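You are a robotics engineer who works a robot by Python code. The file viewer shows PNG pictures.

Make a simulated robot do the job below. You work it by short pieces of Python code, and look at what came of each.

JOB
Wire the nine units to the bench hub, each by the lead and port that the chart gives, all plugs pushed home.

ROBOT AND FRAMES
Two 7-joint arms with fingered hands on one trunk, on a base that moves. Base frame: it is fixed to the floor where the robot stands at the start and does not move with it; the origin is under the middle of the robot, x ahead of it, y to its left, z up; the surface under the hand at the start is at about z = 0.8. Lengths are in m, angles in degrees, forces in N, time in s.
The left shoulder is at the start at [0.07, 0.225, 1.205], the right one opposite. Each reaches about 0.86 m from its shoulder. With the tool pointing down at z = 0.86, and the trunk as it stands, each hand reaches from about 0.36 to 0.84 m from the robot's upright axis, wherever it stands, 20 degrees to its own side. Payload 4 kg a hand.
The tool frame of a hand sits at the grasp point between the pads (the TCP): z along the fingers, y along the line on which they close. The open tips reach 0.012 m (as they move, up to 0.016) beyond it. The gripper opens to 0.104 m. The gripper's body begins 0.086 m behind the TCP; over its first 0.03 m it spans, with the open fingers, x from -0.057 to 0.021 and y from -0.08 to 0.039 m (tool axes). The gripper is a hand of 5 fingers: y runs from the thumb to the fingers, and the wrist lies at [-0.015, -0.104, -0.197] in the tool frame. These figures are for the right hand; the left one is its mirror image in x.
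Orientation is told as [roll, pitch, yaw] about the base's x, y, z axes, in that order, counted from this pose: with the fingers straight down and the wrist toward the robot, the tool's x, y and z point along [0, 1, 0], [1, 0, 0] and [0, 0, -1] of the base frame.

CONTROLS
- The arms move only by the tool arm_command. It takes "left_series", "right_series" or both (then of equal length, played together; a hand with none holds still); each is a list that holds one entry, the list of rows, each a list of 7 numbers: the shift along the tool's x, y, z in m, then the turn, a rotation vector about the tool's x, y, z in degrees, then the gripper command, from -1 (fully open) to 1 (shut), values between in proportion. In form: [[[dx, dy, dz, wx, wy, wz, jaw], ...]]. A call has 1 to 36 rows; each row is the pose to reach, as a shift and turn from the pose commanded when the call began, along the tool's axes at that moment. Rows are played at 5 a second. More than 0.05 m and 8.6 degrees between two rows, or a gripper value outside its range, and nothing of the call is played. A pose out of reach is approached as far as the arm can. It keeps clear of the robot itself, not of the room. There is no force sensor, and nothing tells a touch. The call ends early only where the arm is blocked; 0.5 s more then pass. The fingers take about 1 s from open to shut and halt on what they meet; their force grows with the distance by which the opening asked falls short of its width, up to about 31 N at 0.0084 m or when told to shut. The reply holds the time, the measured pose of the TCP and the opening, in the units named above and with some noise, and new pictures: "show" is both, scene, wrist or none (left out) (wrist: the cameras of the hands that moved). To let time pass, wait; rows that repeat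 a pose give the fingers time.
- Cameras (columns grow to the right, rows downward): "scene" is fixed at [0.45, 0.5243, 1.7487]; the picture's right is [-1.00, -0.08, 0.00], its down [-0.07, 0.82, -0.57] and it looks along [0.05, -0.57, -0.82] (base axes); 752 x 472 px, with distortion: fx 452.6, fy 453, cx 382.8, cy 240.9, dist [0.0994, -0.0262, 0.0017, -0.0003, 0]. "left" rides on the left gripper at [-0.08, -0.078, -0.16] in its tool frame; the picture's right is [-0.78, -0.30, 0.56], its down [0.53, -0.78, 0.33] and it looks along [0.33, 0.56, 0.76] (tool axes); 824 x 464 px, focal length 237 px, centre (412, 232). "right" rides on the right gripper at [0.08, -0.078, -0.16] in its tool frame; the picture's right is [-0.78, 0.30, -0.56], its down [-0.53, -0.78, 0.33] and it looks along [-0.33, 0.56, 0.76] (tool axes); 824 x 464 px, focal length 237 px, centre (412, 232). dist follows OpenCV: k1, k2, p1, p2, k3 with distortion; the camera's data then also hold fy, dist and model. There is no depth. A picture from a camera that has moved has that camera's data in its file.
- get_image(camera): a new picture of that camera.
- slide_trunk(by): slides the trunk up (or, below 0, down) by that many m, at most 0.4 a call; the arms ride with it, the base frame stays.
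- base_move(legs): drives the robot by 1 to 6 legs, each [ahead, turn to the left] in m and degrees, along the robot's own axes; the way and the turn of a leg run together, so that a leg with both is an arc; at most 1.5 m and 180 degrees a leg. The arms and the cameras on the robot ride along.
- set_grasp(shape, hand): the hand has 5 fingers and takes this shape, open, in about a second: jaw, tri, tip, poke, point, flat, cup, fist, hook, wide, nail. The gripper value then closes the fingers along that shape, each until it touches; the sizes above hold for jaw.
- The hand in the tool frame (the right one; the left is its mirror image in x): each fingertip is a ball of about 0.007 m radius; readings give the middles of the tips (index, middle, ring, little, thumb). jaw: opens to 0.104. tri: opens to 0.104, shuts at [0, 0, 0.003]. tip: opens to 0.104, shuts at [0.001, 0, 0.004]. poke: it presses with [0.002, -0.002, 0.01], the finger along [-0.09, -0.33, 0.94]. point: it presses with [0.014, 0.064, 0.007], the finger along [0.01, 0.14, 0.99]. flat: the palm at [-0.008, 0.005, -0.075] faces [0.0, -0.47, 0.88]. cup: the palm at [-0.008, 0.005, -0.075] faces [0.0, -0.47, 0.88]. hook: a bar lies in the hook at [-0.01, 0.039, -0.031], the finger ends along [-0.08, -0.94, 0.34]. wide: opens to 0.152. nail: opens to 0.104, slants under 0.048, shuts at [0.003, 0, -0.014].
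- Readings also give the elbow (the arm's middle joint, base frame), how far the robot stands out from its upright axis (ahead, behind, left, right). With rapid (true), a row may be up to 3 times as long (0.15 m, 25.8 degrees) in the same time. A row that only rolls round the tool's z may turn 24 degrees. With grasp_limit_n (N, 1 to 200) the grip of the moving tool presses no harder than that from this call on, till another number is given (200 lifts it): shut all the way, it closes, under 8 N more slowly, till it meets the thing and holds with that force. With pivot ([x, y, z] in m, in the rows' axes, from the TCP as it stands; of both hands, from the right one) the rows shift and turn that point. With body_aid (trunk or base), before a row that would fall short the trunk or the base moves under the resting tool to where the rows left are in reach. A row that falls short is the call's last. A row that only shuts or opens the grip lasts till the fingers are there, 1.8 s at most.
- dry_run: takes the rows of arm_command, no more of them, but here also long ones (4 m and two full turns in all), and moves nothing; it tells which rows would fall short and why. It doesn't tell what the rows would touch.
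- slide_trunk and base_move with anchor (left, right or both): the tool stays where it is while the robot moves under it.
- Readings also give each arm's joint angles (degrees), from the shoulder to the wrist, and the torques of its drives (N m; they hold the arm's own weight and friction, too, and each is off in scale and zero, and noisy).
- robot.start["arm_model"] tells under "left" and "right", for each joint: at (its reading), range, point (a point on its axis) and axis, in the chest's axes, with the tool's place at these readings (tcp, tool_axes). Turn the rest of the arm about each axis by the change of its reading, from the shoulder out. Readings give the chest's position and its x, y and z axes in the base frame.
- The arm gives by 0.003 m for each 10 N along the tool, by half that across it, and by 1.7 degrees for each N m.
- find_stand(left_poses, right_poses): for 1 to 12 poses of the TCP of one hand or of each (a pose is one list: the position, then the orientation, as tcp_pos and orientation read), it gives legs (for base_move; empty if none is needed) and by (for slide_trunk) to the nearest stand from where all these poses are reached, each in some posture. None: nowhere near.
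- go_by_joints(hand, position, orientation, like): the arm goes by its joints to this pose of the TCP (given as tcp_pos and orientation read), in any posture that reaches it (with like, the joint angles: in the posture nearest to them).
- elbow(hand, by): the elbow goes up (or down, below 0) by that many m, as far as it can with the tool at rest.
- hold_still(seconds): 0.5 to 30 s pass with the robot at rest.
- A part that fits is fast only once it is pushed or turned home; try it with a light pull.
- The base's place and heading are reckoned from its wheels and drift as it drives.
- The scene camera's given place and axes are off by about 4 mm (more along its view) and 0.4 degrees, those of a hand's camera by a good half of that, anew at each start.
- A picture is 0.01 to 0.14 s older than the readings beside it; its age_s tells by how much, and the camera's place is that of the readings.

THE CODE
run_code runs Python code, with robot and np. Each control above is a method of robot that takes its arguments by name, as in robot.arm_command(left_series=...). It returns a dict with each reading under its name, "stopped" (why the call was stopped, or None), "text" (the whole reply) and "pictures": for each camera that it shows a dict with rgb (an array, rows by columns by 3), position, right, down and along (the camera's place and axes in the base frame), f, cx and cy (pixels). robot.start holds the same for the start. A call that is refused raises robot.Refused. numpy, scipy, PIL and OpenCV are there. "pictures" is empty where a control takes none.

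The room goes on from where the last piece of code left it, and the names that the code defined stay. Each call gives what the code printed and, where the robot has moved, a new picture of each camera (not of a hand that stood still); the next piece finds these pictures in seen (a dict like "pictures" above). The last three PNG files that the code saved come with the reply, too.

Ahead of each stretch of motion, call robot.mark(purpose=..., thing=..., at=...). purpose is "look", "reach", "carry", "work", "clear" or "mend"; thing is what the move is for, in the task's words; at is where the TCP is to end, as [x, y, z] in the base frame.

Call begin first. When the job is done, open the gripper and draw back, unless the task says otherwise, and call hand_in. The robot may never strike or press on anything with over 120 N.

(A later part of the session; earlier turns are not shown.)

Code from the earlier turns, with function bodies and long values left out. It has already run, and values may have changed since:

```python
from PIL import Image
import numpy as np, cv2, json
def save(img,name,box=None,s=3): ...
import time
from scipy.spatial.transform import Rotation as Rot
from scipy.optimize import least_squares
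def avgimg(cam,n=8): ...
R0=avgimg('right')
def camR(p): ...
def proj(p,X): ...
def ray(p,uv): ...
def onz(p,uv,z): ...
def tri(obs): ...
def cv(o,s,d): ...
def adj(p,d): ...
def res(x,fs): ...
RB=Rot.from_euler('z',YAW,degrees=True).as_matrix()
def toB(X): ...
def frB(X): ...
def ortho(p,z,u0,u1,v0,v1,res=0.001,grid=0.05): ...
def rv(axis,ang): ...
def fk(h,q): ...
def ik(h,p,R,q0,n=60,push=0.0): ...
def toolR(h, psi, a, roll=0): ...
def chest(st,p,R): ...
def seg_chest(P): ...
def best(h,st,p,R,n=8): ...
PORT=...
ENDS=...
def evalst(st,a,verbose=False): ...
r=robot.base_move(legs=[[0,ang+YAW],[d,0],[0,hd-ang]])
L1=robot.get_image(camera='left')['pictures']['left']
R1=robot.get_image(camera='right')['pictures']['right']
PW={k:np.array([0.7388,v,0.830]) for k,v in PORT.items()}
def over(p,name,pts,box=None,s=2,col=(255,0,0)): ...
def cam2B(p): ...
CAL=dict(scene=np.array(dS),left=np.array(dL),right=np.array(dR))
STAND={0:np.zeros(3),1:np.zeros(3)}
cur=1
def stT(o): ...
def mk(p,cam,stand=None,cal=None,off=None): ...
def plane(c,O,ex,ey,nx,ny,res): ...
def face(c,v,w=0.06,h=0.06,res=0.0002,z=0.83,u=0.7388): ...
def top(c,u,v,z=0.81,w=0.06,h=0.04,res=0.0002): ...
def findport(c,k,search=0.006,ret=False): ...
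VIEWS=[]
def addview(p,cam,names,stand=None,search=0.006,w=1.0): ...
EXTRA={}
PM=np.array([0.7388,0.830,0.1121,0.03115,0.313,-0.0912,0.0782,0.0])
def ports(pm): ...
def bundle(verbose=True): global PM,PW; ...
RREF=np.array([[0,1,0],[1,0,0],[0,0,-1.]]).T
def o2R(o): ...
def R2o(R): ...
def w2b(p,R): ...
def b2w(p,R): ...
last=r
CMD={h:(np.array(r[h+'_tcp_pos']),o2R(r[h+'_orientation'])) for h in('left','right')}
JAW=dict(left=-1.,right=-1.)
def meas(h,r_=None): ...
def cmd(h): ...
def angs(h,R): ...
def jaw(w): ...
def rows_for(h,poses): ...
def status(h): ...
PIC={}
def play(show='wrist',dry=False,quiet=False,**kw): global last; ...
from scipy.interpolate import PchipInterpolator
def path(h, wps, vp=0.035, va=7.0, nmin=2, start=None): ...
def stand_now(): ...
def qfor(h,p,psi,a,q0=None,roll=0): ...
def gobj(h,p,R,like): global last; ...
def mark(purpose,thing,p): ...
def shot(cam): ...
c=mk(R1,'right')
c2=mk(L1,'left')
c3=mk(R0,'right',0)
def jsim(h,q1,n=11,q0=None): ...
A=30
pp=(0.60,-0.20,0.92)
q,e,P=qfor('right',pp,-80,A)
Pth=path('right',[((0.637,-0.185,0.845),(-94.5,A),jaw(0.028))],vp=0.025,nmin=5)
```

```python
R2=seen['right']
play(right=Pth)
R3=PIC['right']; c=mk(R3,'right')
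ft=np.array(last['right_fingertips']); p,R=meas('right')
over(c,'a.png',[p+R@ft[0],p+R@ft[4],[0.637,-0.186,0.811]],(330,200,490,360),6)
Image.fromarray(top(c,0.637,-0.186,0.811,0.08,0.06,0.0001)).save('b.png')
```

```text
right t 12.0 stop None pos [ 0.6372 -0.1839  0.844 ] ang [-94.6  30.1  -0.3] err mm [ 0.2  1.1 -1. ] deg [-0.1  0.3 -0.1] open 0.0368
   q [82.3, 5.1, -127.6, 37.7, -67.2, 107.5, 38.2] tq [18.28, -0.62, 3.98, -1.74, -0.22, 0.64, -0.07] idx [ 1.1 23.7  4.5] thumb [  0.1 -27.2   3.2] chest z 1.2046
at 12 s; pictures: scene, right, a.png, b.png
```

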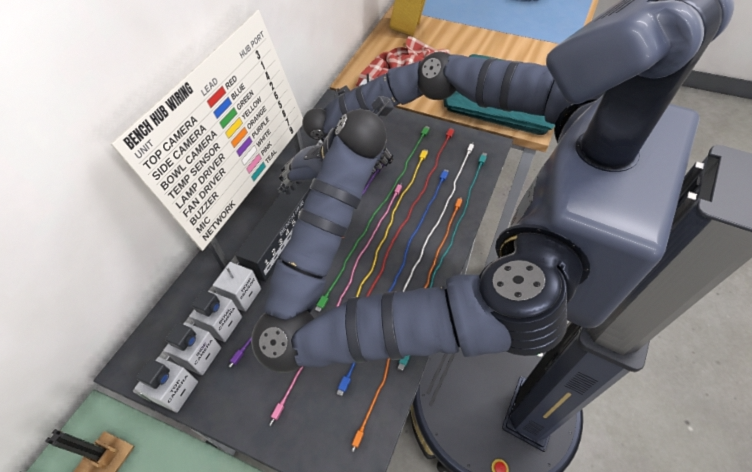

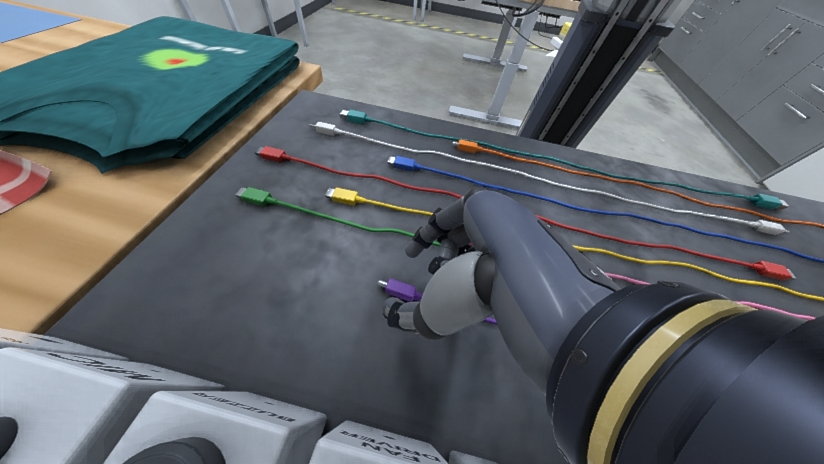

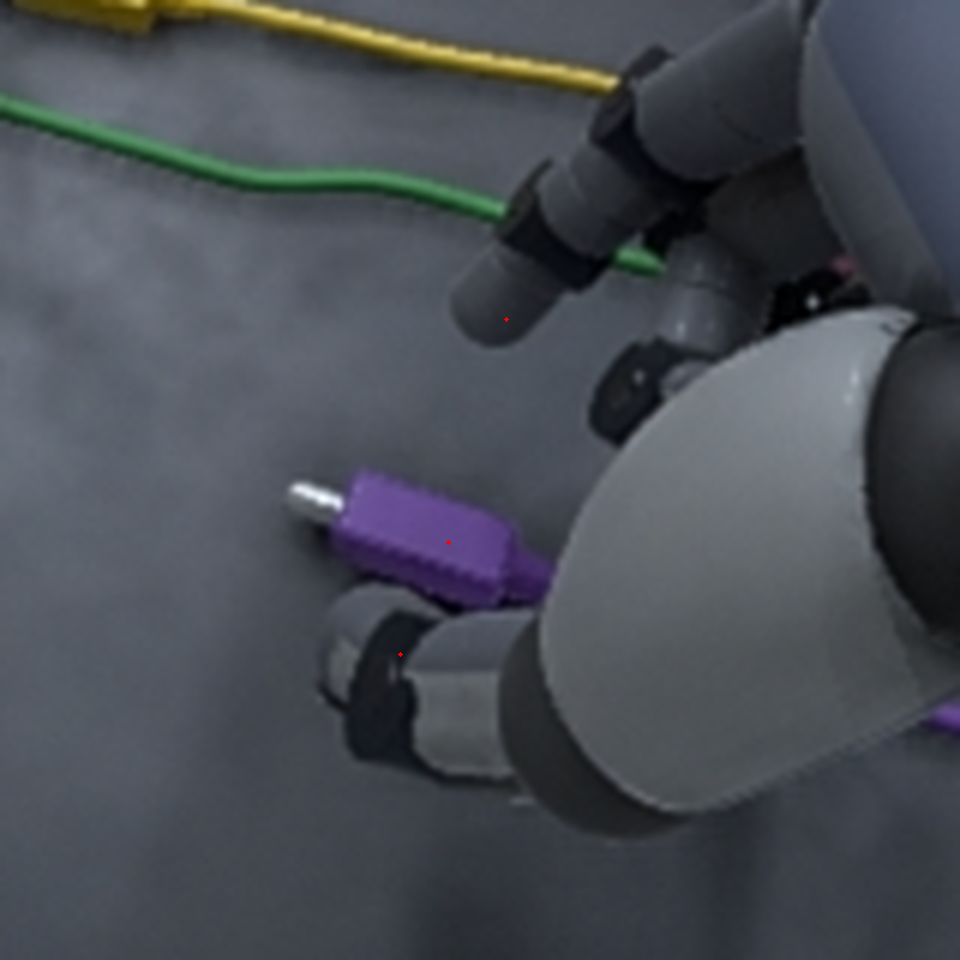

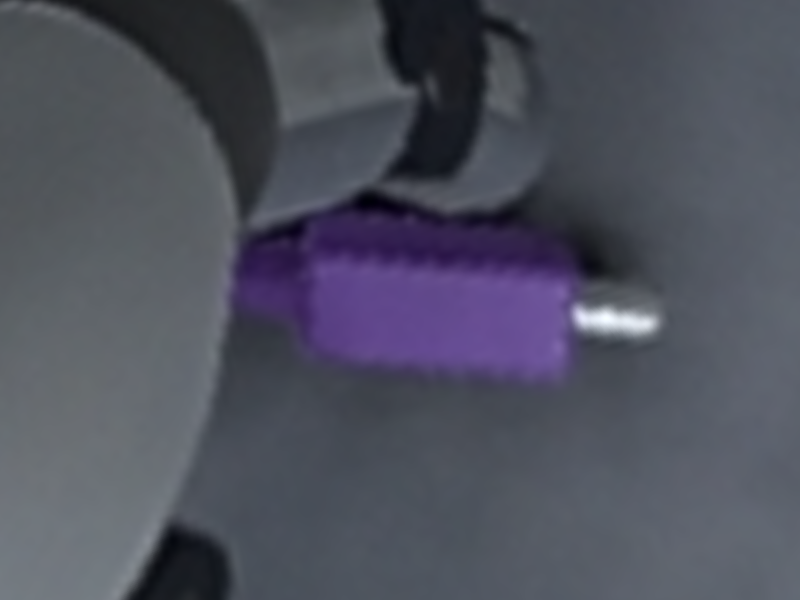

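```python
from scipy.spatial import ConvexHull
COL=dict(purple=(110,65,165),green=(65,160,80),pink=(215,125,175),yellow=(220,195,55),red=(195,60,60),blue=(55,95,195),white=(230,230,235),orange=(215,120,55),teal=(60,155,160))
LK=dict(purple='dc',orange='dc',pink='au',white='au',teal='rj',green='usb',yellow='usb',red='usb',blue='usb')
DIM=dict(dc=[.027,.012,.012],au=[.027,.012,.012],rj=[.027,.015,.012],usb=[.027,.016,.010])
TIP=dict(dc=[.009,.0055,.0055],au=[.012,.0035,.0035],rj=[.012,.0117,.008],usb=[.009,.012,.0045])
SG=np.array([[a,b,c] for a in(-1,1) for b in(-1,1) for c in(-1,1)],float)
def pR(psi,pitch=0,roll=0): return Rot.from_euler('ZYX',[psi,-pitch,roll],degrees=True).as_matrix()   # pitch>0: nose up
def sdpoly(P,G):
    try: E=ConvexHull(P).equations
    except Exception: return np.full(len(G),99.)
    return (G@E[:,:2].T+E[:,2]).max(1)
def soft(d,sg=0.42): return 1/(1+np.exp(np.clip(d/sg,-30,30)))
TH=np.linspace(0,2*np.pi,12,endpoint=False)
def layers(c,X,R,dim,G,sg=0.42):
    hd=np.array(dim)/2; V=X+(SG*hd)@R.T; uv=proj(c,V); body=soft(sdpoly(uv,G),sg)
    topf=soft(sdpoly(uv[SG[:,2]>0],G),sg)
    B=np.vstack([np.c_[np.full(12,-hd[0]),.0038*np.cos(TH),.0038*np.sin(TH)],np.c_[np.full(12,-hd[0]-.013),.0027*np.cos(TH),.0027*np.sin(TH)]])
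    boot=soft(sdpoly(proj(c,X+B@R.T),G),sg)
    return np.c_[topf,np.clip(body-topf,0,1),boot*(1-body),np.ones(len(G))]
def feat(rgb,col):
    f=rgb.astype(float)
    if col=='white': return f.min(-1)
    d=np.array(COL[col],float); d-=d.mean(); d/=np.linalg.norm(d); return f@d
def window(c,X,R,dim,col,pad=3.5,excl=None):
    uv=proj(c,X+(SG*np.array(dim)/2)@R.T); H,Wd=c['rgb'].shape[:2]
    x0_,y0=np.floor(uv.min(0)-pad-1).astype(int); x1,y1=np.ceil(uv.max(0)+pad+1).astype(int)
    if x0_<0 or y0<0 or x1>Wd or y1>H: return None
    xx,yy=np.meshgrid(np.arange(x0_,x1),np.arange(y0,y1)); G=np.c_[xx.ravel(),yy.ravel()]+0.5
    m=sdpoly(uv,G)<pad
    if excl is not None: m&=~excl(G)
    G=G[m]; I=G.astype(int); return G,feat(c['rgb'][I[:,1],I[:,0]],col)
def plugres(c,X,R,dim,win,shift=(0,0),sg=0.42):
    G,f=win; M=layers(c,X,R,dim,G-np.array(shift),sg); lam=0.5
    Aa=np.vstack([M,lam*np.array([[0.7,-1,0,0],[0.8,0,-1,0]])]); co=np.linalg.lstsq(Aa,np.r_[f,0,0],rcond=None)[0]
    return (M@co-f)/max(np.percentile(f,90)-np.percentile(f,10),10)
def plugshift(c,X,R,dim,col,search=6):
    w=window(c,X,R,dim,col,pad=search+2)
    if w is None: return None
    G,f=w; bs=None
    for dx in np.arange(-search,search+.1,1.5):
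        for dy in np.arange(-search,search+.1,1.5):
            m=layers(c,X,R,dim,G-[dx,dy])[:,:2].sum(1); sc=np.corrcoef(m,f)[0,1]
            if bs is None or sc>bs[0]: bs=(sc,dx,dy)
    c2=dict(c); c2['cx']+=bs[1]; c2['cy']+=bs[2]; w=window(c2,X,R,dim,col,pad=3)
    if w is None: return None
    s_=least_squares(lambda x:plugres(c,X,R,dim,w,x),np.array(bs[1:])+1e-3,diff_step=None,x_scale=1,loss='soft_l1',f_scale=0.15)
    return proj(c,X)[0]+s_.x,s_.x,np.sqrt(np.mean(s_.fun**2))
def drawplug(c,X,R,kind,box,s=8,pts=(),im=None,col=(0,255,255)):
    if im is None: im=np.array(Image.fromarray(c['rgb']).crop(box).resize(((box[2]-box[0])*s,(box[3]-box[1])*s),Image.BICUBIC))
    def ln(a_,b_,cl):
        q=(proj(c,[a_,b_])-box[:2])*s-0.5; cv2.line(im,tuple(np.round(q[0]*16).astype(int)),tuple(np.round(q[1]*16).astype(int)),cl,1,cv2.LINE_AA,4)
    if X is not None:
        for cen,dm,cl in((X,DIM[kind],col),(X+R[:,0]*(DIM[kind][0]+TIP[kind][0])/2,TIP[kind],(255,255,0))):
            V=cen+(SG*np.array(dm)/2)@R.T
            for i in range(8):
                for j in range(i):
                    if np.abs(SG[i]-SG[j]).sum()==2:
                        ax=np.abs(SG[i]-SG[j]).argmax(); vis=any((c['position']-V[i])@(R[:,k]*SG[i,k])>0 for k in range(3) if k!=ax)
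                        if vis: ln(V[i],V[j],cl)
    for P_ in pts:
        q=(proj(c,P_)[0]-box[:2])*s-0.5; cv2.circle(im,tuple(np.round(q).astype(int)),2,(255,0,0),-1)
    return im
PLUG={}
for col,(l,r_) in ENDS.items():
    PLUG[col+'L']=dict(col=col,X=np.array([*l,0.8+DIM[LK[col]][2]/2]),psi=90.); PLUG[col+'R']=dict(col=col,X=np.array([*r_,0.8+DIM[LK[col]][2]/2]),psi=-90.)
PLUG['purpleR']['psi']=-94.5; PLUG['purpleL']['psi']=84; PLUG['yellowR']['psi']=-88; PLUG['greenR']['X'][:2]=(.571,-.372)
for V in VIEWS:
    for k in list(V['obs']):
        if k not in PORT and k[:4] not in('char','lamp','temp'): del V['obs'][k]
for k in list(EXTRA):
    if k[:4] not in('char','lamp','temp'): del EXTRA[k]
VIEWS.append(dict(p=R2,cam='right',stand=1,obs={},w=1.)); VIEWS.append(dict(p=R3,cam='right',stand=1,obs={},w=1.))
S1=seen['scene']; VIEWS.append(dict(p=S1,cam='scene',stand=0,obs={},w=1.))
vis={0:'purpleL purpleR greenL greenR pinkL pinkR yellowL yellowR redL redR blueL whiteL orangeL tealL',1:'purpleL greenL pinkL yellowL redL blueL whiteL tealL',2:'purpleR greenL pinkR yellowL yellowR redL redR blueR whiteR orangeR',3:'purpleR pinkR greenL pinkL yellowL redL blueL whiteL',4:'purpleR greenR pinkR yellowR blueR whiteR orangeR tealR',5:'greenR yellowR redR whiteR tealR',6:'purpleR greenR yellowR redR blueR whiteR tealR tealL whiteL redL',7:'greenR redR whiteR tealR blueR yellowR orangeR pinkL blueL orangeL yellowL redL'}
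t=time.time()
for i,ks in vis.items():
    V=VIEWS[i]; c=mk(V['p'],V['cam'],V['stand']); print(i,V['cam'],end=': ')
    for k in ks.split():
        P_=PLUG[k]; f=plugshift(c,P_['X'],pR(P_['psi']),DIM[LK[P_['col']]],P_['col'],search=6 if i in(5,6) else 3)
        if f is not None:
            print(k,np.round(f[1],1),round(f[2],2),end='; '); V['obs'][k]=f[0]; EXTRA[k]=P_['X'].copy()
    print()
print(time.time()-t)
```

```text
0 scene: purpleL [1.2 0.1] 0.07; purpleR [-0.3  0.5] 0.07; greenL [-0.1 -0.2] 0.06; greenR [0.1 0.4] 0.08; pinkL [ 0.6 -0.3] 0.06; pinkR [0.1 0.1] 0.13; yellowL [ 0.2 -0.5] 0.07; yellowR [ 0.1 -0.1] 0.07; redL [ 0.4 -0.3] 0.08; redR [-0.1  0.5] 0.07; blueL [ 0.6 -0.4] 0.06; whiteL [ 0.4 -0.2] 0.08; orangeL [-0.3  0. ] 0.06; tealL [ 0.9 -0.8] 0.08; 
1 left: purpleL [0.5 0.8] 0.09; greenL [0.2 0.1] 0.07; pinkL [0.5 0.3] 0.09; yellowL [0.3 0.1] 0.07; redL [0.6 0.3] 0.07; blueL [0.6 0.5] 0.07; whiteL [-0.1  0.6] 0.09; tealL [0.6 1. ] 0.09; 
2 right: purpleR [-0.3  0.4] 0.07; greenL [2.1 1.8] 0.09; pinkR [0.8 0.9] 0.13; yellowL [3.  2.6] 0.1; yellowR [0.4 0.9] 0.07; redL [2.5 2.4] 0.09; redR [-0.8 -0.1] 0.08; blueR [0.4 0.4] 0.07; whiteR [0.3 0.2] 0.11; orangeR [2.5 0.1] 0.06; 
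3 left: purpleR [-2.4  0.8] 0.08; pinkR [-1.7 -0.6] 0.08; greenL [-0.2 -1.2] 0.08; pinkL [ 0.4 -0.6] 0.09; yellowL [ 0.1 -1.1] 0.09; redL [ 0.1 -1.2] 0.08; 
4 right: purpleR [-0.5 -0.3] 0.07; greenR [0. 0.] 0.07; pinkR [ 0.6 -0.3] 0.12; yellowR [ 0.5 -0. ] 0.06; blueR [ 0.1 -0.3] 0.06; whiteR [ 0.2 -0.4] 0.12; orangeR [ 2.  -1.3] 0.06; tealR [ 1.  -0.3] 0.08; 
5 right: greenR [-1.8 -0.8] 0.11; yellowR [-2.5 -0.5] 0.1; redR [-0.8  0.1] 0.1; whiteR [-0.8 -4.7] 0.22; tealR [-1.9 -0.7] 0.1; 
6 right: purpleR [-2.9 -0.6] 0.08; greenR [-3.  -0.8] 0.13; yellowR [-3.6 -0.6] 0.12; redR [-1.5 -0.2] 0.11; blueR [-2.6 -0.2] 0.1; whiteR [-1.7 -5.6] 0.24; tealR [-3.3 -1.2] 0.1; tealL [-5.8 -1.6] 0.13; whiteL [-7.2 -0.8] 0.17; redL [-8.2 -1. ] 0.14; 
7 scene: greenR [0.2 0.3] 0.08; redR [-0.   0.5] 0.07; whiteR [ 0.1 -0.1] 0.11; tealR [ 0.1 -0.2] 0.09; blueR [-0.   0.2] 0.07; yellowR [ 0.1 -0.1] 0.07; orangeR [-0.3 -0.1] 0.08; pinkL [ 0.5 -0.3] 0.06; blueL [ 0.6 -0.3] 0.06; orangeL [-0.3  0. ] 0.06; yellowL [3.8 6.4] 0.14; redL [ 0.3 -1.9] 0.58; 
14.532370567321777
at 12 s; pictures: none, as the robot has not moved
```

```python
for i,k in((5,'whiteR'),(6,'whiteR'),(6,'whiteL'),(7,'yellowL'),(7,'redL')): VIEWS[i]['obs'].pop(k,None)
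c=mk(R2,'right')
for k in('MIC','BUZZ','NET'):
    f=findport(c,k,0.012); print(k,f)
t=time.time(); bundle(); print(time.time()-t)
print({k:np.round(v,4).tolist() for k,v in EXTRA.items()})
c=mk(R3,'right'); p,R=meas('right')
Image.fromarray(drawplug(c,EXTRA['purpleR'],pR(-94.5),'dc',(350,220,460,340),9,pts=[p+R@ft[0],p+R@ft[4]])).save('a.png')
Image.fromarray(face(mk(R2,'right'),-0.32,0.25,0.1,0.0002,0.84)).save('b.png')
```

```text
MIC (array([204.92646691, 373.11282419]), array([ 0.73892969, -0.32897057,  0.82918652]), np.float64(80.01249708707472))
BUZZ (array([271.67579708, 422.48420363]), array([ 0.73894364, -0.25071497,  0.82894803]), np.float64(88.77156734208349))
NET (array([146.20523623, 329.7584574 ]), array([ 0.73891574, -0.40719865,  0.82961668]), np.float64(138.52118400505267))
scene 0 rms 0.29 max purpleL 0.96 [-0.02  0.06 -0.1  -0.01 -0.01  0.  ]
left 0 rms 0.19 max purpleL 0.58 [ 0.03 -0.09  0.16  0.   -0.07 -0.04]
right 0 rms 0.4 max orangeR 1.48 [ 0.03 -0.14 -0.21  0.15 -0.23 -0.02]
left 1 rms 0.3 max purpleR 1.2 [-0.07  0.04 -0.26 -0.01  0.13  0.04]
right 1 rms 0.27 max orangeR 1.1 [-0.08  0.05  0.03 -0.13 -0.04 -0.02]
right 1 rms 0.44 max yellowR 0.79 [ 0.09 -0.01  0.01  0.01  0.07  0.01]
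right 1 rms 0.54 max redR 1.11 [ 0.14 -0.   -0.09 -0.03  0.24  0.05]
scene 0 rms 0.22 max blueL 0.44 [-0.01  0.01 -0.02  0.   -0.01 -0.  ]
{'scene': [-0.82, -0.53, -0.01, -0.33, -0.6, 0.04], 'left': [-0.97, -0.4, 0.04, -0.06, 0.55, -0.01], 'right': [-0.85, 0.29, -0.17, -0.07, 0.18, 0.01]} {0: [0.0, 0.0, 0.0], 1: [-1.28, 0.69, -0.1]} [ 7.3878e-01  8.3037e-01  1.1208e-01  3.1050e-02  3.1348e-01 -9.1240e-02
  7.7960e-02  2.6000e-04]
4.406025648117065
{'chartBL': [0.8437, 0.2962, 0.9248], 'chartBR': [0.8426, -0.1542, 0.9227], 'lampBL': [0.7392, -0.0591, 0.8006], 'lampBR': [0.7414, -0.1251, 0.7978], 'tempBR': [0.7403, 0.2814, 0.7995], 'purpleL': [0.6959, 0.443, 0.806], 'purpleR': [0.636, -0.1868, 0.8059], 'greenL': [0.5871, 0.2579, 0.8049], 'greenR': [0.571, -0.372, 0.805], 'pinkL': [0.557, 0.5049, 0.806], 'pinkR': [0.5571, -0.127, 0.806], 'yellowL': [0.5201, 0.3518, 0.8049], 'yellowR': [0.54, -0.2782, 0.805], 'redL': [0.499, 0.2367, 0.8047], 'redR': [0.499, -0.3957, 0.8048], 'blueL': [0.4589, 0.4059, 0.805], 'whiteL': [0.423, 0.277, 0.806], 'orangeL': [0.388, 0.487, 0.806], 'tealL': [0.3649, 0.3079, 0.8061], 'blueR': [0.459, -0.226, 0.805], 'whiteR': [0.423, -0.355, 0.806], 'orangeR': [0.3893, -0.1432, 0.806], 'tealR': [0.378, -0.3222, 0.8061]}
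at 12 s; pictures: a.png, b.png
```

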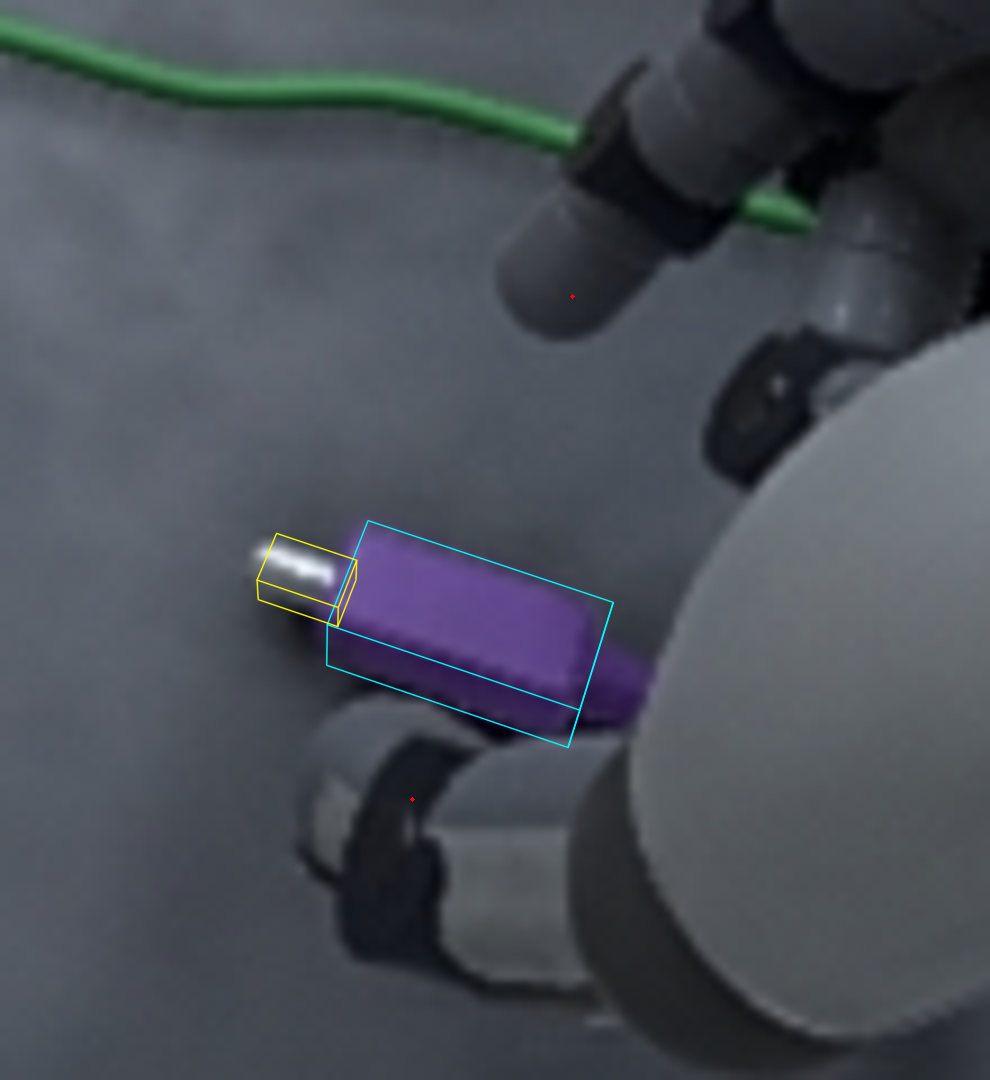

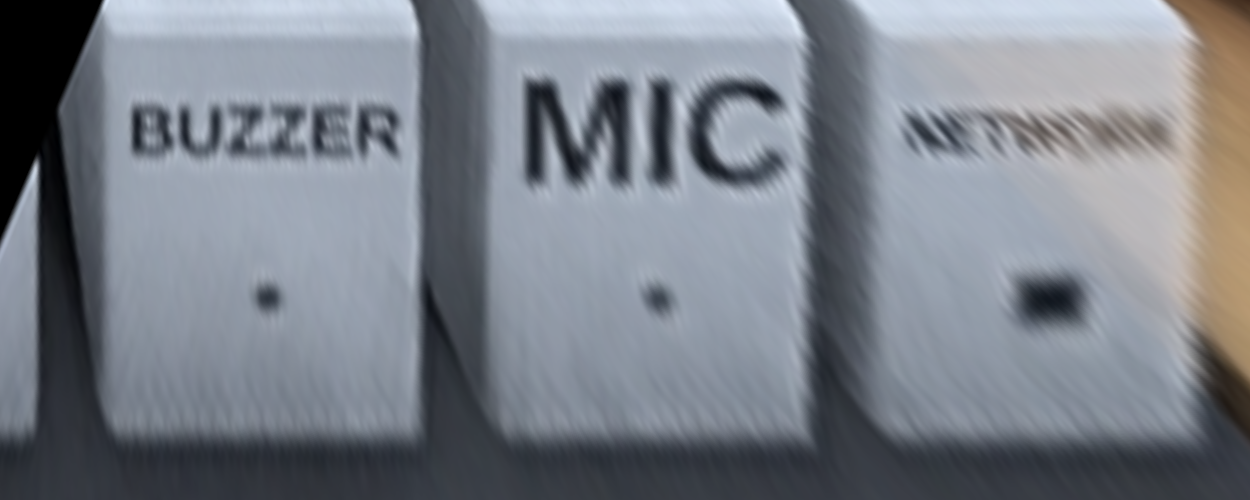

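```python
def gn(rs,x0,n=6,eps=1e-3,rob=2.0):
    x=np.array(x0,float)
    for it in range(n):
        r0=rs(x); J=np.array([(rs(x+eps*np.eye(len(x))[i])-r0)/eps for i in range(len(x))]).T
        dx=np.zeros(len(x))
        for k in range(6):
            w=1/np.sqrt(np.sqrt(1+((r0+J@dx)/rob)**2)) if k else np.ones(len(r0))
            H=(J*w[:,None]).T@(J*w[:,None])+1e-7*np.eye(len(x)); dx=-np.linalg.solve(H,(J*w[:,None]).T@(r0*w))
        x+=dx
        if np.abs(dx).max()<0.01: break
    return x,np.sqrt(np.diag(np.linalg.inv(H)))
def bundle(verbose=True,n=3):
    global PM,PW
    sk=[s_ for s_ in STAND if s_>0]; ek=list(EXTRA); ns=len(sk)
    def unpack(x):
        cal=dict(scene=x[0:6],left=x[6:12],right=x[12:18]); st_={0:np.zeros(3)}; st_.update({s_:x[18+3*i:21+3*i] for i,s_ in enumerate(sk)})
        j=18+3*ns; pm=x[j:j+8]*1e-3; ex={k:x[j+8+3*i:j+11+3*i]*1e-3 for i,k in enumerate(ek)}
        return cal,st_,pm,ex,x[j+8+3*len(ek):].reshape(-1,6)
    cache={}
    def rs(x,show=False):
        cal,st_,pm,ex,pv=unpack(x); P={**ports(pm),**ex}; r=[]
        for vi,(V,d) in enumerate(zip(VIEWS,pv)):
            ks=list(V['obs'])
            if not ks: continue
            key=(vi,(cal[V['cam']]+d).tobytes(),st_[V['stand']].tobytes())
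            if key not in cache: cache[key]=mk(V['p'],V['cam'],cal=cal[V['cam']]+d,off=st_[V['stand']])
            e=proj(cache[key],[P[k] for k in ks])-np.array([V['obs'][k] for k in ks])
            sg=np.array([0.2 if k in PORT else 0.35 for k in ks])[:,None]/V['w']
            r+=list((e/sg).ravel())
            if show: print(vi,V['cam'],V['stand'],'rms',np.round(np.sqrt((e**2).mean()),2),'max',ks[np.abs(e).max(1).argmax()],np.round(np.abs(e).max(),2),np.round(d,2))
        r+=list(cal['scene']/[4,4,8,.4,.4,.4])+list(cal['left']/[2.5,2.5,4,.25,.25,.25])+list(cal['right']/[2.5,2.5,4,.25,.25,.25])
        for s_ in sk: r+=list(st_[s_]/[10,10,1])
        r+=list((pv/[.3,.3,.3,.06,.06,.06]).ravel())
        for k in ek:
            if k in PLUG: r.append((ex[k][2]-(pm[1]-0.03+DIM[LK[PLUG[k]['col']]][2]/2))/0.001)
        return np.array(r)
    x0=np.r_[CAL['scene'],CAL['left'],CAL['right'],np.array([STAND[s_] for s_ in sk]).ravel(),PM*1e3,np.array([EXTRA[k] for k in ek]).ravel()*1e3,np.zeros(6*len(VIEWS))]
    x,sd=gn(rs,x0,n)
    cal,st_,pm,ex,pv=unpack(x); CAL.update(cal); STAND.update(st_); PM=pm; EXTRA.update(ex); PW=ports(pm)
    if verbose:
        rs(x,True); print({k:np.round(v,2).tolist() for k,v in cal.items()},{k:np.round(v,2).tolist() for k,v in st_.items()},np.round(pm*1e3,2)); print('sd',np.round(sd[:26+3*ns],2))
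addv=VIEWS[5]; c=mk(R2,'right')
for k in('MIC','BUZZ','NET'): addv['obs'][k]=findport(c,k,0.012)[0]
t=time.time(); bundle(); print(time.time()-t)
print({k:np.round(v,4).tolist() for k,v in EXTRA.items()})
c=mk(R3,'right'); p,R=meas('right')
Image.fromarray(drawplug(c,EXTRA['purpleR'],pR(-94.5),'dc',(350,220,460,340),9,pts=[p+R@ft[0],p+R@ft[4]])).save('a.png')
```

```text
0 scene 0 rms 0.09 max tempBR 0.35 [-0.01  0.01 -0.03 -0.01 -0.01 -0.  ]
1 left 0 rms 0.11 max tempBR 0.44 [ 0.19 -0.11  0.18 -0.   -0.01  0.  ]
2 right 0 rms 0.13 max tempBR 0.59 [ 0.01 -0.07 -0.4   0.   -0.12  0.01]
3 left 1 rms 0.12 max p4 0.3 [-0.18  0.12 -0.19 -0.01  0.03 -0.01]
4 right 1 rms 0.09 max yellowR 0.2 [-0.06  0.14  0.61 -0.05  0.05 -0.03]
5 right 1 rms 0.16 max yellowR 0.35 [-0.13 -0.09 -0.03  0.05 -0.01 -0.02]
6 right 1 rms 0.1 max blueR 0.21 [ 0.19  0.03 -0.07 -0.01  0.06  0.03]
7 scene 0 rms 0.09 max orangeR 0.18 [ 0.   -0.02  0.03 -0.   -0.   -0.  ]
{'scene': [-0.41, -0.41, 0.45, -0.26, -0.52, -0.1], 'left': [0.91, 0.19, -1.65, -0.13, 0.5, -0.17], 'right': [0.38, 0.11, -0.91, -0.06, 0.05, -0.22]} {0: [0.0, 0.0, 0.0], 1: [-1.45, 0.51, -0.23]} [737.45 830.7  110.23  31.02 311.45 -92.9   78.07  -1.98]
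sd [2.52 2.   3.1  0.09 0.12 0.15 1.68 1.09 1.55 0.13 0.09 0.11 0.83 1.2
 1.75 0.09 0.08 0.12 0.69 0.74 0.06 0.92 2.32 0.92 0.09 1.31 0.83 0.21
 2.46]
1.072416067123413
{'chartBL': [0.8414, 0.2946, 0.925], 'chartBR': [0.8401, -0.1548, 0.9248], 'lampBL': [0.7373, -0.0605, 0.802], 'lampBR': [0.7398, -0.1264, 0.7992], 'tempBR': [0.738, 0.2794, 0.7997], 'purpleL': [0.6915, 0.4406, 0.8062], 'purpleR': [0.6351, -0.1879, 0.8053], 'greenL': [0.5861, 0.2554, 0.8045], 'greenR': [0.57, -0.3747, 0.8047], 'pinkL': [0.5544, 0.5022, 0.8057], 'pinkR': [0.5564, -0.1294, 0.8055], 'yellowL': [0.5185, 0.3489, 0.8046], 'yellowR': [0.5392, -0.281, 0.8048], 'redL': [0.4974, 0.2337, 0.8045], 'redR': [0.4982, -0.3968, 0.8049], 'blueL': [0.4565, 0.4029, 0.8051], 'whiteL': [0.4207, 0.2747, 0.8069], 'orangeL': [0.3867, 0.4854, 0.8067], 'tealL': [0.3622, 0.3042, 0.8071], 'blueR': [0.458, -0.2282, 0.8049], 'whiteR': [0.4222, -0.3575, 0.8068], 'orangeR': [0.3891, -0.1463, 0.8065], 'tealR': [0.3769, -0.3257, 0.8067]}
at 12 s; pictures: a.png
```

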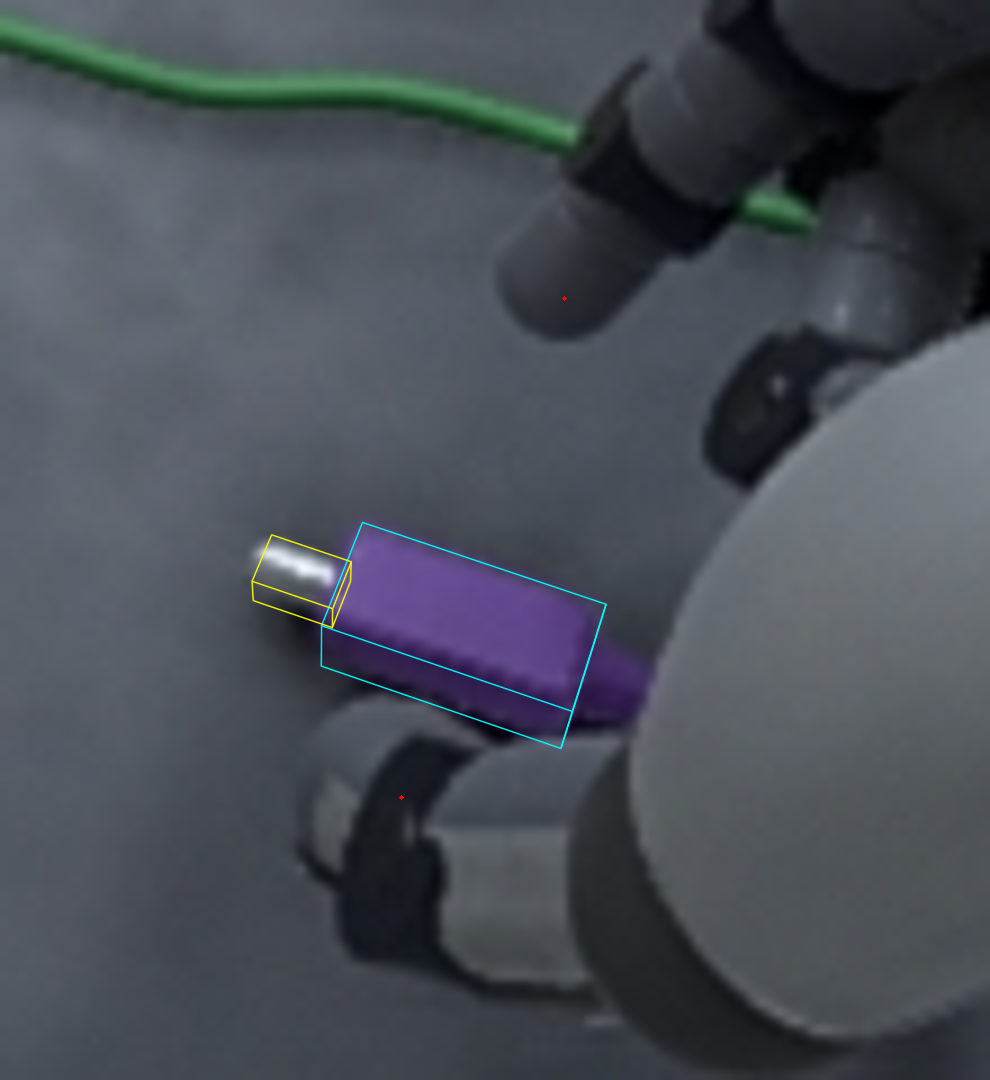

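```python
def fitdims(kind,items):
    ks=sorted({k for k,i in items}); data=[]
    for k,i in items:
        V=VIEWS[i]; c=mk(V['p'],V['cam'],V['stand']); w=window(c,EXTRA[k],pR(PLUG[k]['psi']),DIM[kind],PLUG[k]['col'],pad=3)
        if w is not None: data.append((k,c,w))
    def rs(x):
        dim=x[:3]*1e-3; r=[]
        for j,(k,c,w) in enumerate(data):
            r+=list(plugres(c,EXTRA[k],pR(PLUG[k]['psi']+x[4+ks.index(k)]),dim,w,x[4+len(ks)+2*j:6+len(ks)+2*j],x[3])/0.1)
        return np.array(r)
    x,sd=gn(rs,np.r_[np.array(DIM[kind])*1e3,0.42,np.zeros(len(ks)+2*len(data))],n=6,eps=0.02)
    print(kind,np.round(x[:4],2),np.round(sd[:4],2),{k:round(PLUG[k]['psi']+x[4+j],1) for j,k in enumerate(ks)},np.sqrt(np.mean(rs(x)**2)).round(2))
    return x
x=fitdims('dc',[('purpleR',6),('purpleR',4),('purpleR',2),('orangeR',4),('orangeR',2)])
x=fitdims('usb',[('greenR',6),('yellowR',6),('redR',6),('greenR',5),('yellowR',5),('yellowR',4),('blueR',4),('blueR',2),('yellowR',2),('blueR',6)])
x=fitdims('rj',[('tealR',6),('tealR',5),('tealR',4),('tealL',6),('tealL',1)])
x=fitdims('au',[('pinkR',4),('pinkR',2),('whiteR',4),('whiteR',2),('pinkR',3)])
c=shot('right'); p,R=meas('right')
Image.fromarray(drawplug(c,None,None,'dc',(350,220,460,340),9,pts=[p+R@ft[0],p+R@ft[4]])).save('a.png')
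```

```text
dc [26.69 11.45 11.29  0.67] [0.08 0.08 0.26 0.02] {'orangeR': np.float64(-89.8), 'purpleR': np.float64(-95.7)} 0.48
usb [25.91 15.37  7.27  0.72] [0.07 0.05 0.09 0.01] {'blueR': np.float64(-89.4), 'greenR': np.float64(-91.3), 'redR': np.float64(-89.4), 'yellowR': np.float64(-87.5)} 0.54
rj [24.98 15.06 10.47  0.76] [0.11 0.08 0.09 0.02] {'tealL': np.float64(92.6), 'tealR': np.float64(-88.3)} 0.65
au [26.69 11.97  9.81  0.54] [0.11 0.05 0.31 0.01] {'pinkR': np.float64(-89.6), 'whiteR': np.float64(-89.2)} 0.95
at 12 s; pictures: a.png
```

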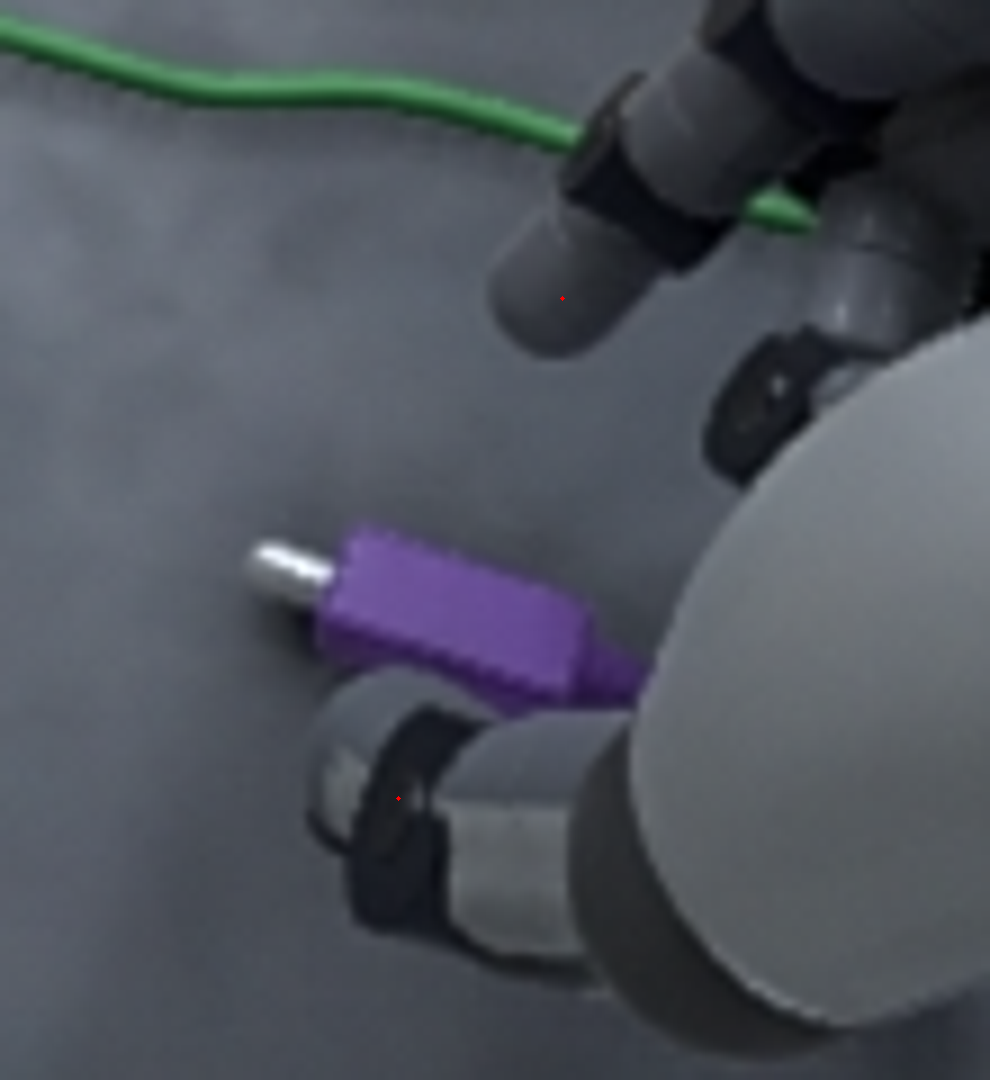

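```python
DIM.update(dc=[.0265,.0115,.0113],usb=[.026,.0155,.0075],rj=[.025,.015,.011],au=[.0265,.0118,.011])
for k,v in dict(orangeR=-89.8,purpleR=-95.5,blueR=-89.4,greenR=-91.3,redR=-89.4,yellowR=-87.5,tealL=92,tealR=-88.3,pinkR=-89.6,whiteR=-89.2).items(): PLUG[k]['psi']=v
for k in PLUG: PLUG[k]['X']=EXTRA[k].copy()
def grasp_pose(h,X,psi,a,zc,back=0.0015,mid=(0.6,-0.7,3.8)):
    R=toolR(h,psi,a); m=np.array(mid)*1e-3*[1 if h=='right' else -1,1,1]
    c_=np.array([X[0],X[1],zc])-back*pR(psi)[:,0]
    return c_-R@m
g=grasp_pose('right',PLUG['purpleR']['X'],-95.5,A,0.8082); print(g)
play(right=path('right',[(g,(-95.5,A),jaw(0.022))],vp=0.012,nmin=4))
def handview(h,X,R,kind,name='a.png',box=None,c=None,pts=(),s=9):
    c=c or shot(h); p,Rt=meas(h); ft=np.array(last[h+'_fingertips'])
    box=box or ((350,225,460,325) if h=='right' else (364,225,474,325))
    Image.fromarray(drawplug(c,X,R,kind,box,s,pts=[p+Rt@ft[0],p+Rt@ft[4],*pts])).save(name)
    print('tips',np.round(p+Rt@ft[0],4),np.round(p+Rt@ft[4],4)); return c
c=handview('right',PLUG['purpleR']['X'],pR(-95.5),'dc')
```

```text
[ 0.63482121 -0.18392972  0.8111909 ]
right t 13.6 stop None pos [ 0.6353 -0.183   0.809 ] ang [-95.3  30.1   0.1] err mm [ 0.5  1.  -2.2] deg [-0.1 -0.1  0.2] open 0.0217
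   q [77.1, 2.1, -128.1, 29.6, -68.3, 106.1, 35.5] tq [17.31, 0.19, 3.1, -1.64, -0.04, 0.56, -0.06] idx [ 0.7 12.2  2.5] thumb [  1.5 -12.9   1.1] chest z 1.2046
tips [ 0.623  -0.1837  0.8072] [ 0.648  -0.186   0.8088]
at 14 s; pictures: scene, right, a.png
```

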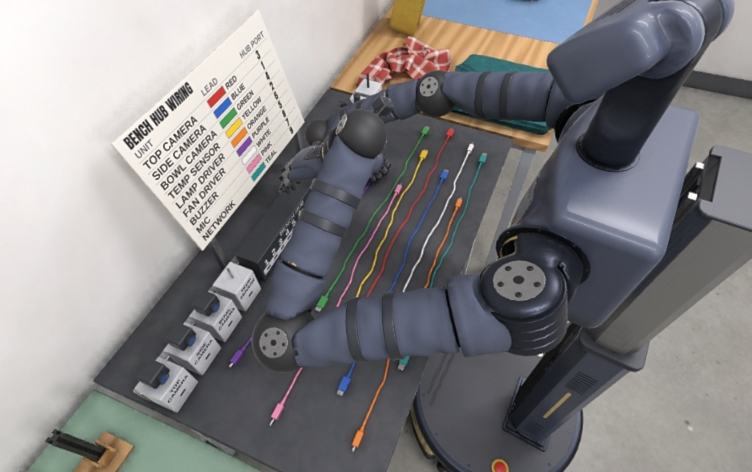

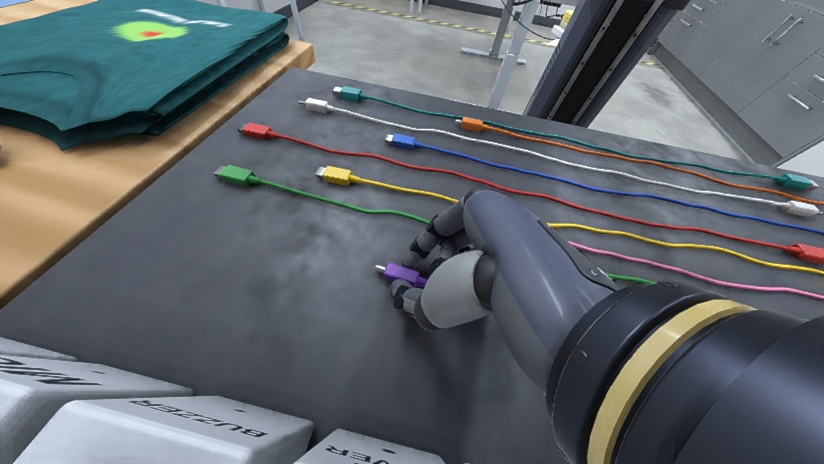

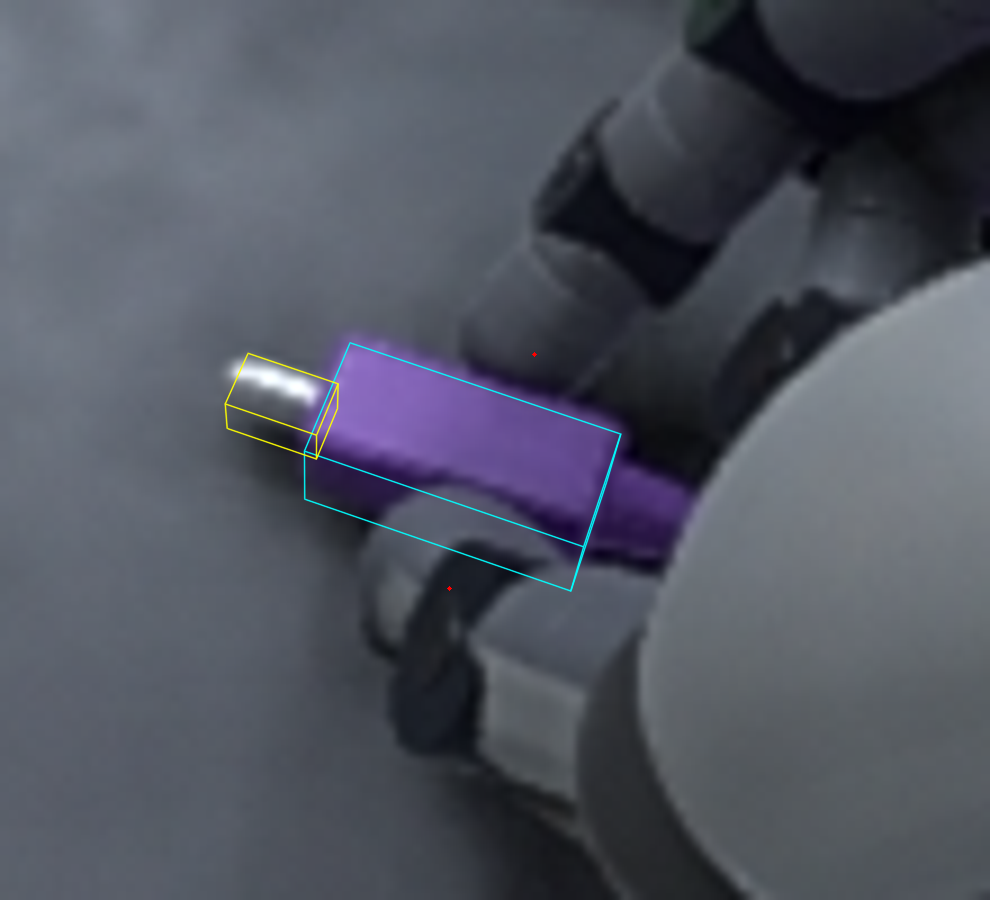

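```python
p0,R0_=cmd('right'); p1=p0+[0,0,0.0015]
play(right=[(p1,R0_,jaw(0.02)),(p1,R0_,jaw(0.012)),(p1,R0_,1.0)])
c=handview('right',PLUG['purpleR']['X'],pR(-95.5),'dc'); G1=dict(c=c,pose=meas('right'))
```

```text
right t 15.0 stop None pos [ 0.6355 -0.1826  0.8126] ang [-95.3  30.1   0. ] err mm [ 0.7  1.4 -0.1] deg [-0.1  0.   0.2] open 0.013
   q [77.3, 2.3, -128.0, 30.0, -68.2, 106.2, 35.7] tq [18.38, -0.95, 3.56, -1.82, -0.13, 0.72, -0.03] idx [ 0.8 10.   3.1] thumb [ -0.6 -10.5   1.6] chest z 1.2046
tips [ 0.6253 -0.1839  0.8103] [ 0.6459 -0.1838  0.8109]
at 15 s; pictures: scene, right, a.png
```

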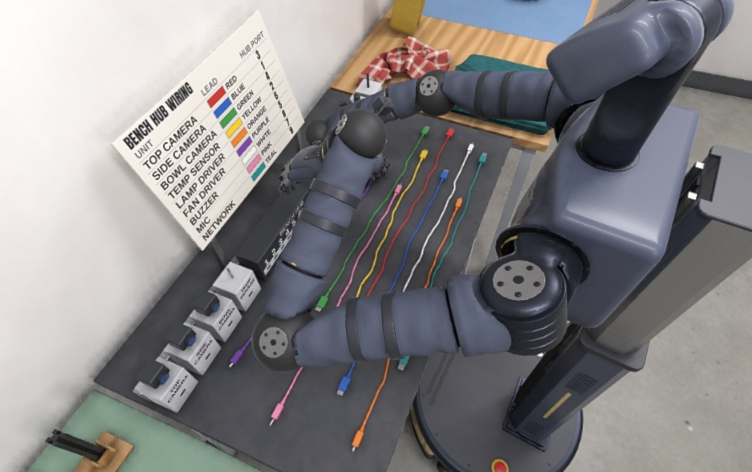

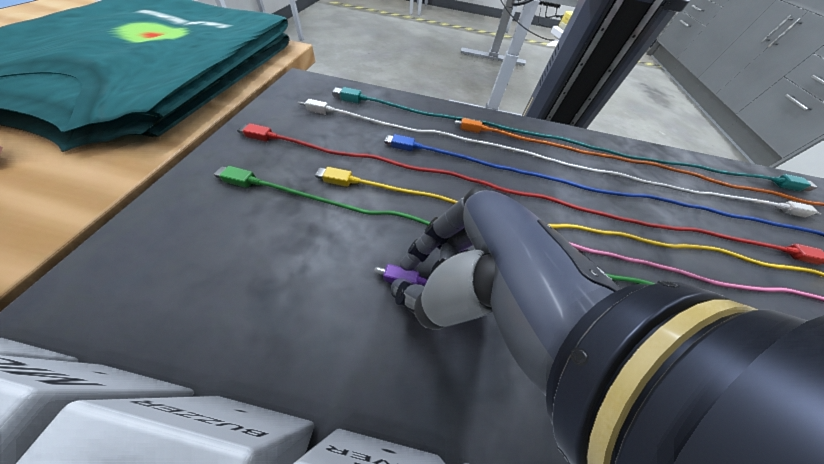

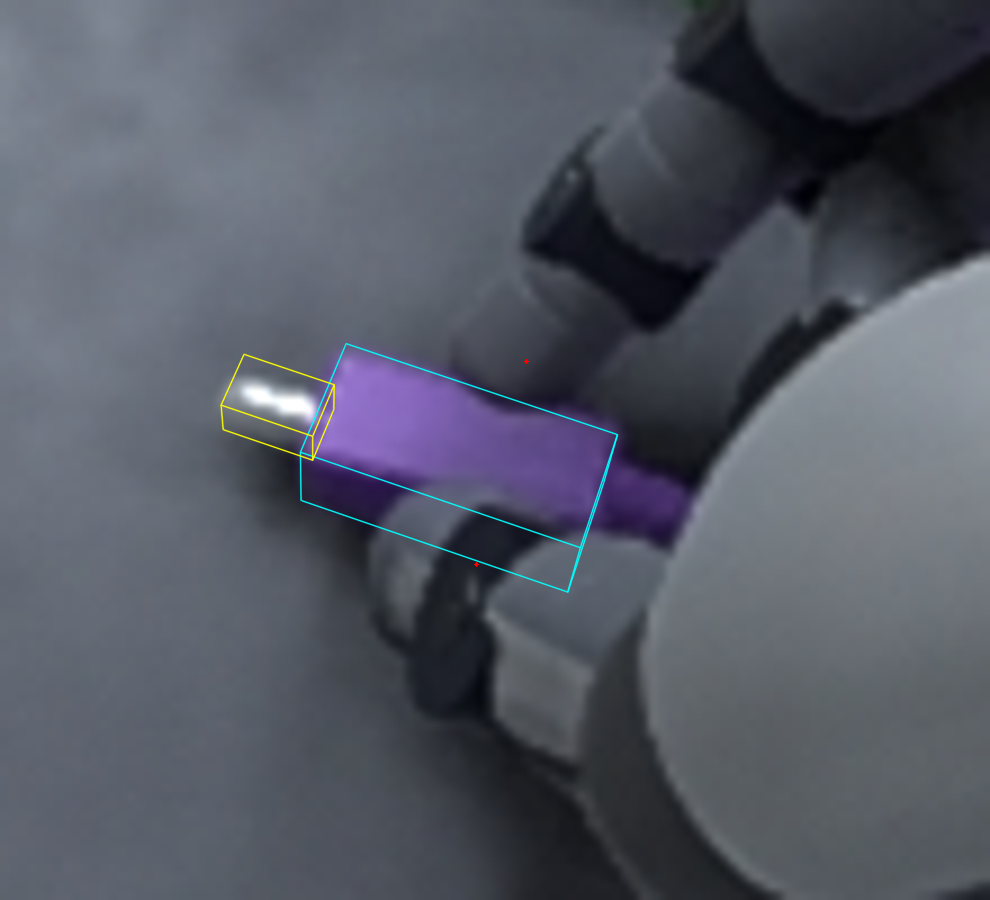

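```python
def fingermask(h,c):
    p,Rt=meas(h); ft=np.array(last[h+'_fingertips']); sg=1 if h=='right' else -1
    I=p+Rt@ft[0]; T=p+Rt@ft[4]; ui,ut=proj(c,[I,T]); k=c['f']/np.linalg.norm(T-c['position'])
    def ex(G):
        m=np.linalg.norm(G-ui,axis=1)<0.0082*k
        e=np.array([sg*0.93,0.36]); t=np.clip((G-ut)@e,0,60); m|=np.linalg.norm(G-ut-t[:,None]*e,axis=1)<0.0098*k
        return m
    return ex
def fitpose(c,X,ang,kind,col,prior,excl=None,dim=None,views=(),sg=0.6):
    # prior: sd of (along, across, up [mm], psi, pitch, roll [deg]) about the start values
    dim=dim or DIM[kind]; Rz=pR(ang[0]); prior=np.array(prior,float); x=np.zeros(6)
    for rep in range(2):
        f=lambda x:(X+Rz@x[:3]*1e-3,pR(*(np.array(ang)+x[3:])))
        ws=[(cc,window(cc,*f(x),dim,col,pad=3.5 if rep==0 else 2.5,excl=ee)) for cc,ee in((c,excl),*views)]
        rs=lambda x:np.r_[np.concatenate([plugres(cc,*f(x),dim,w,sg=sg)/0.15 for cc,w in ws]),x/prior]
        x,sd=gn(rs,x,n=6,eps=0.02,rob=1.0)
    return f(x)[0],np.array(ang)+x[3:],sd,np.sqrt(np.mean((rs(x)[:-6]*0.15)**2))
ex=fingermask('right',c)
X0=PLUG['purpleR']['X']
for pr in([5,5,0.01,10,0.01,0.01],[5,5,5,10,0.01,0.01],[5,5,5,10,10,10]):
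    X,an,sd,rms=fitpose(c,X0,(-95.5,0,0),'dc','purple',pr,ex); print(np.round(X,4),np.round(an,1),np.round(sd,2),round(rms,3))
c3=mk(R3,'right')
for pr in([5,5,0.01,10,0.01,0.01],[5,5,5,10,0.01,0.01],[5,5,5,10,10,10]):
    X_,an_,sd,rms=fitpose(c3,X0,(-95.5,0,0),'dc','purple',pr); print('before',np.round(X_,4),np.round(an_,1),np.round(sd,2),round(rms,3))
im=drawplug(c,X,pR(*an),'dc',(365,245,435,305),14)
yy,xx=np.mgrid[:im.shape[0],:im.shape[1]]; m=ex(np.c_[xx.ravel()/14+365,yy.ravel()/14+245]).reshape(yy.shape); im[m]=(im[m]*0.8+[0,40,0]).astype(np.uint8)
Image.fromarray(im).save('a.png')
cl=shot('left'); uv=proj(cl,X0)[0]; print(uv)
save(cl['rgb'],'b.png',None,1.5)
```

```text
[ 0.6345 -0.1883  0.8053] [-91.1  -0.   -0. ] [0.06 0.09 0.01 0.5  0.01 0.01] 0.104
[ 0.6353 -0.1881  0.8067] [-92.2  -0.   -0. ] [0.14 0.46 1.04 0.44 0.01 0.01] 0.102
[ 0.6344 -0.188   0.8054] [-93.7  -3.2  -4.5] [0.18 0.51 1.1  0.95 1.94 1.23] 0.1
before [ 0.6348 -0.1886  0.8053] [-96.1  -0.    0. ] [0.07 0.05 0.01 0.3  0.01 0.01] 0.061
before [ 0.6356 -0.1885  0.8074] [-95.9  -0.    0. ] [0.12 0.42 1.1  0.29 0.01 0.01] 0.06
before [ 0.635  -0.1883  0.806 ] [-98.1  -6.3   0.4] [0.14 0.43 1.13 0.61 1.48 0.76] 0.057
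[700.9440175  152.37442789]
at 15 s; pictures: a.png, b.png
```

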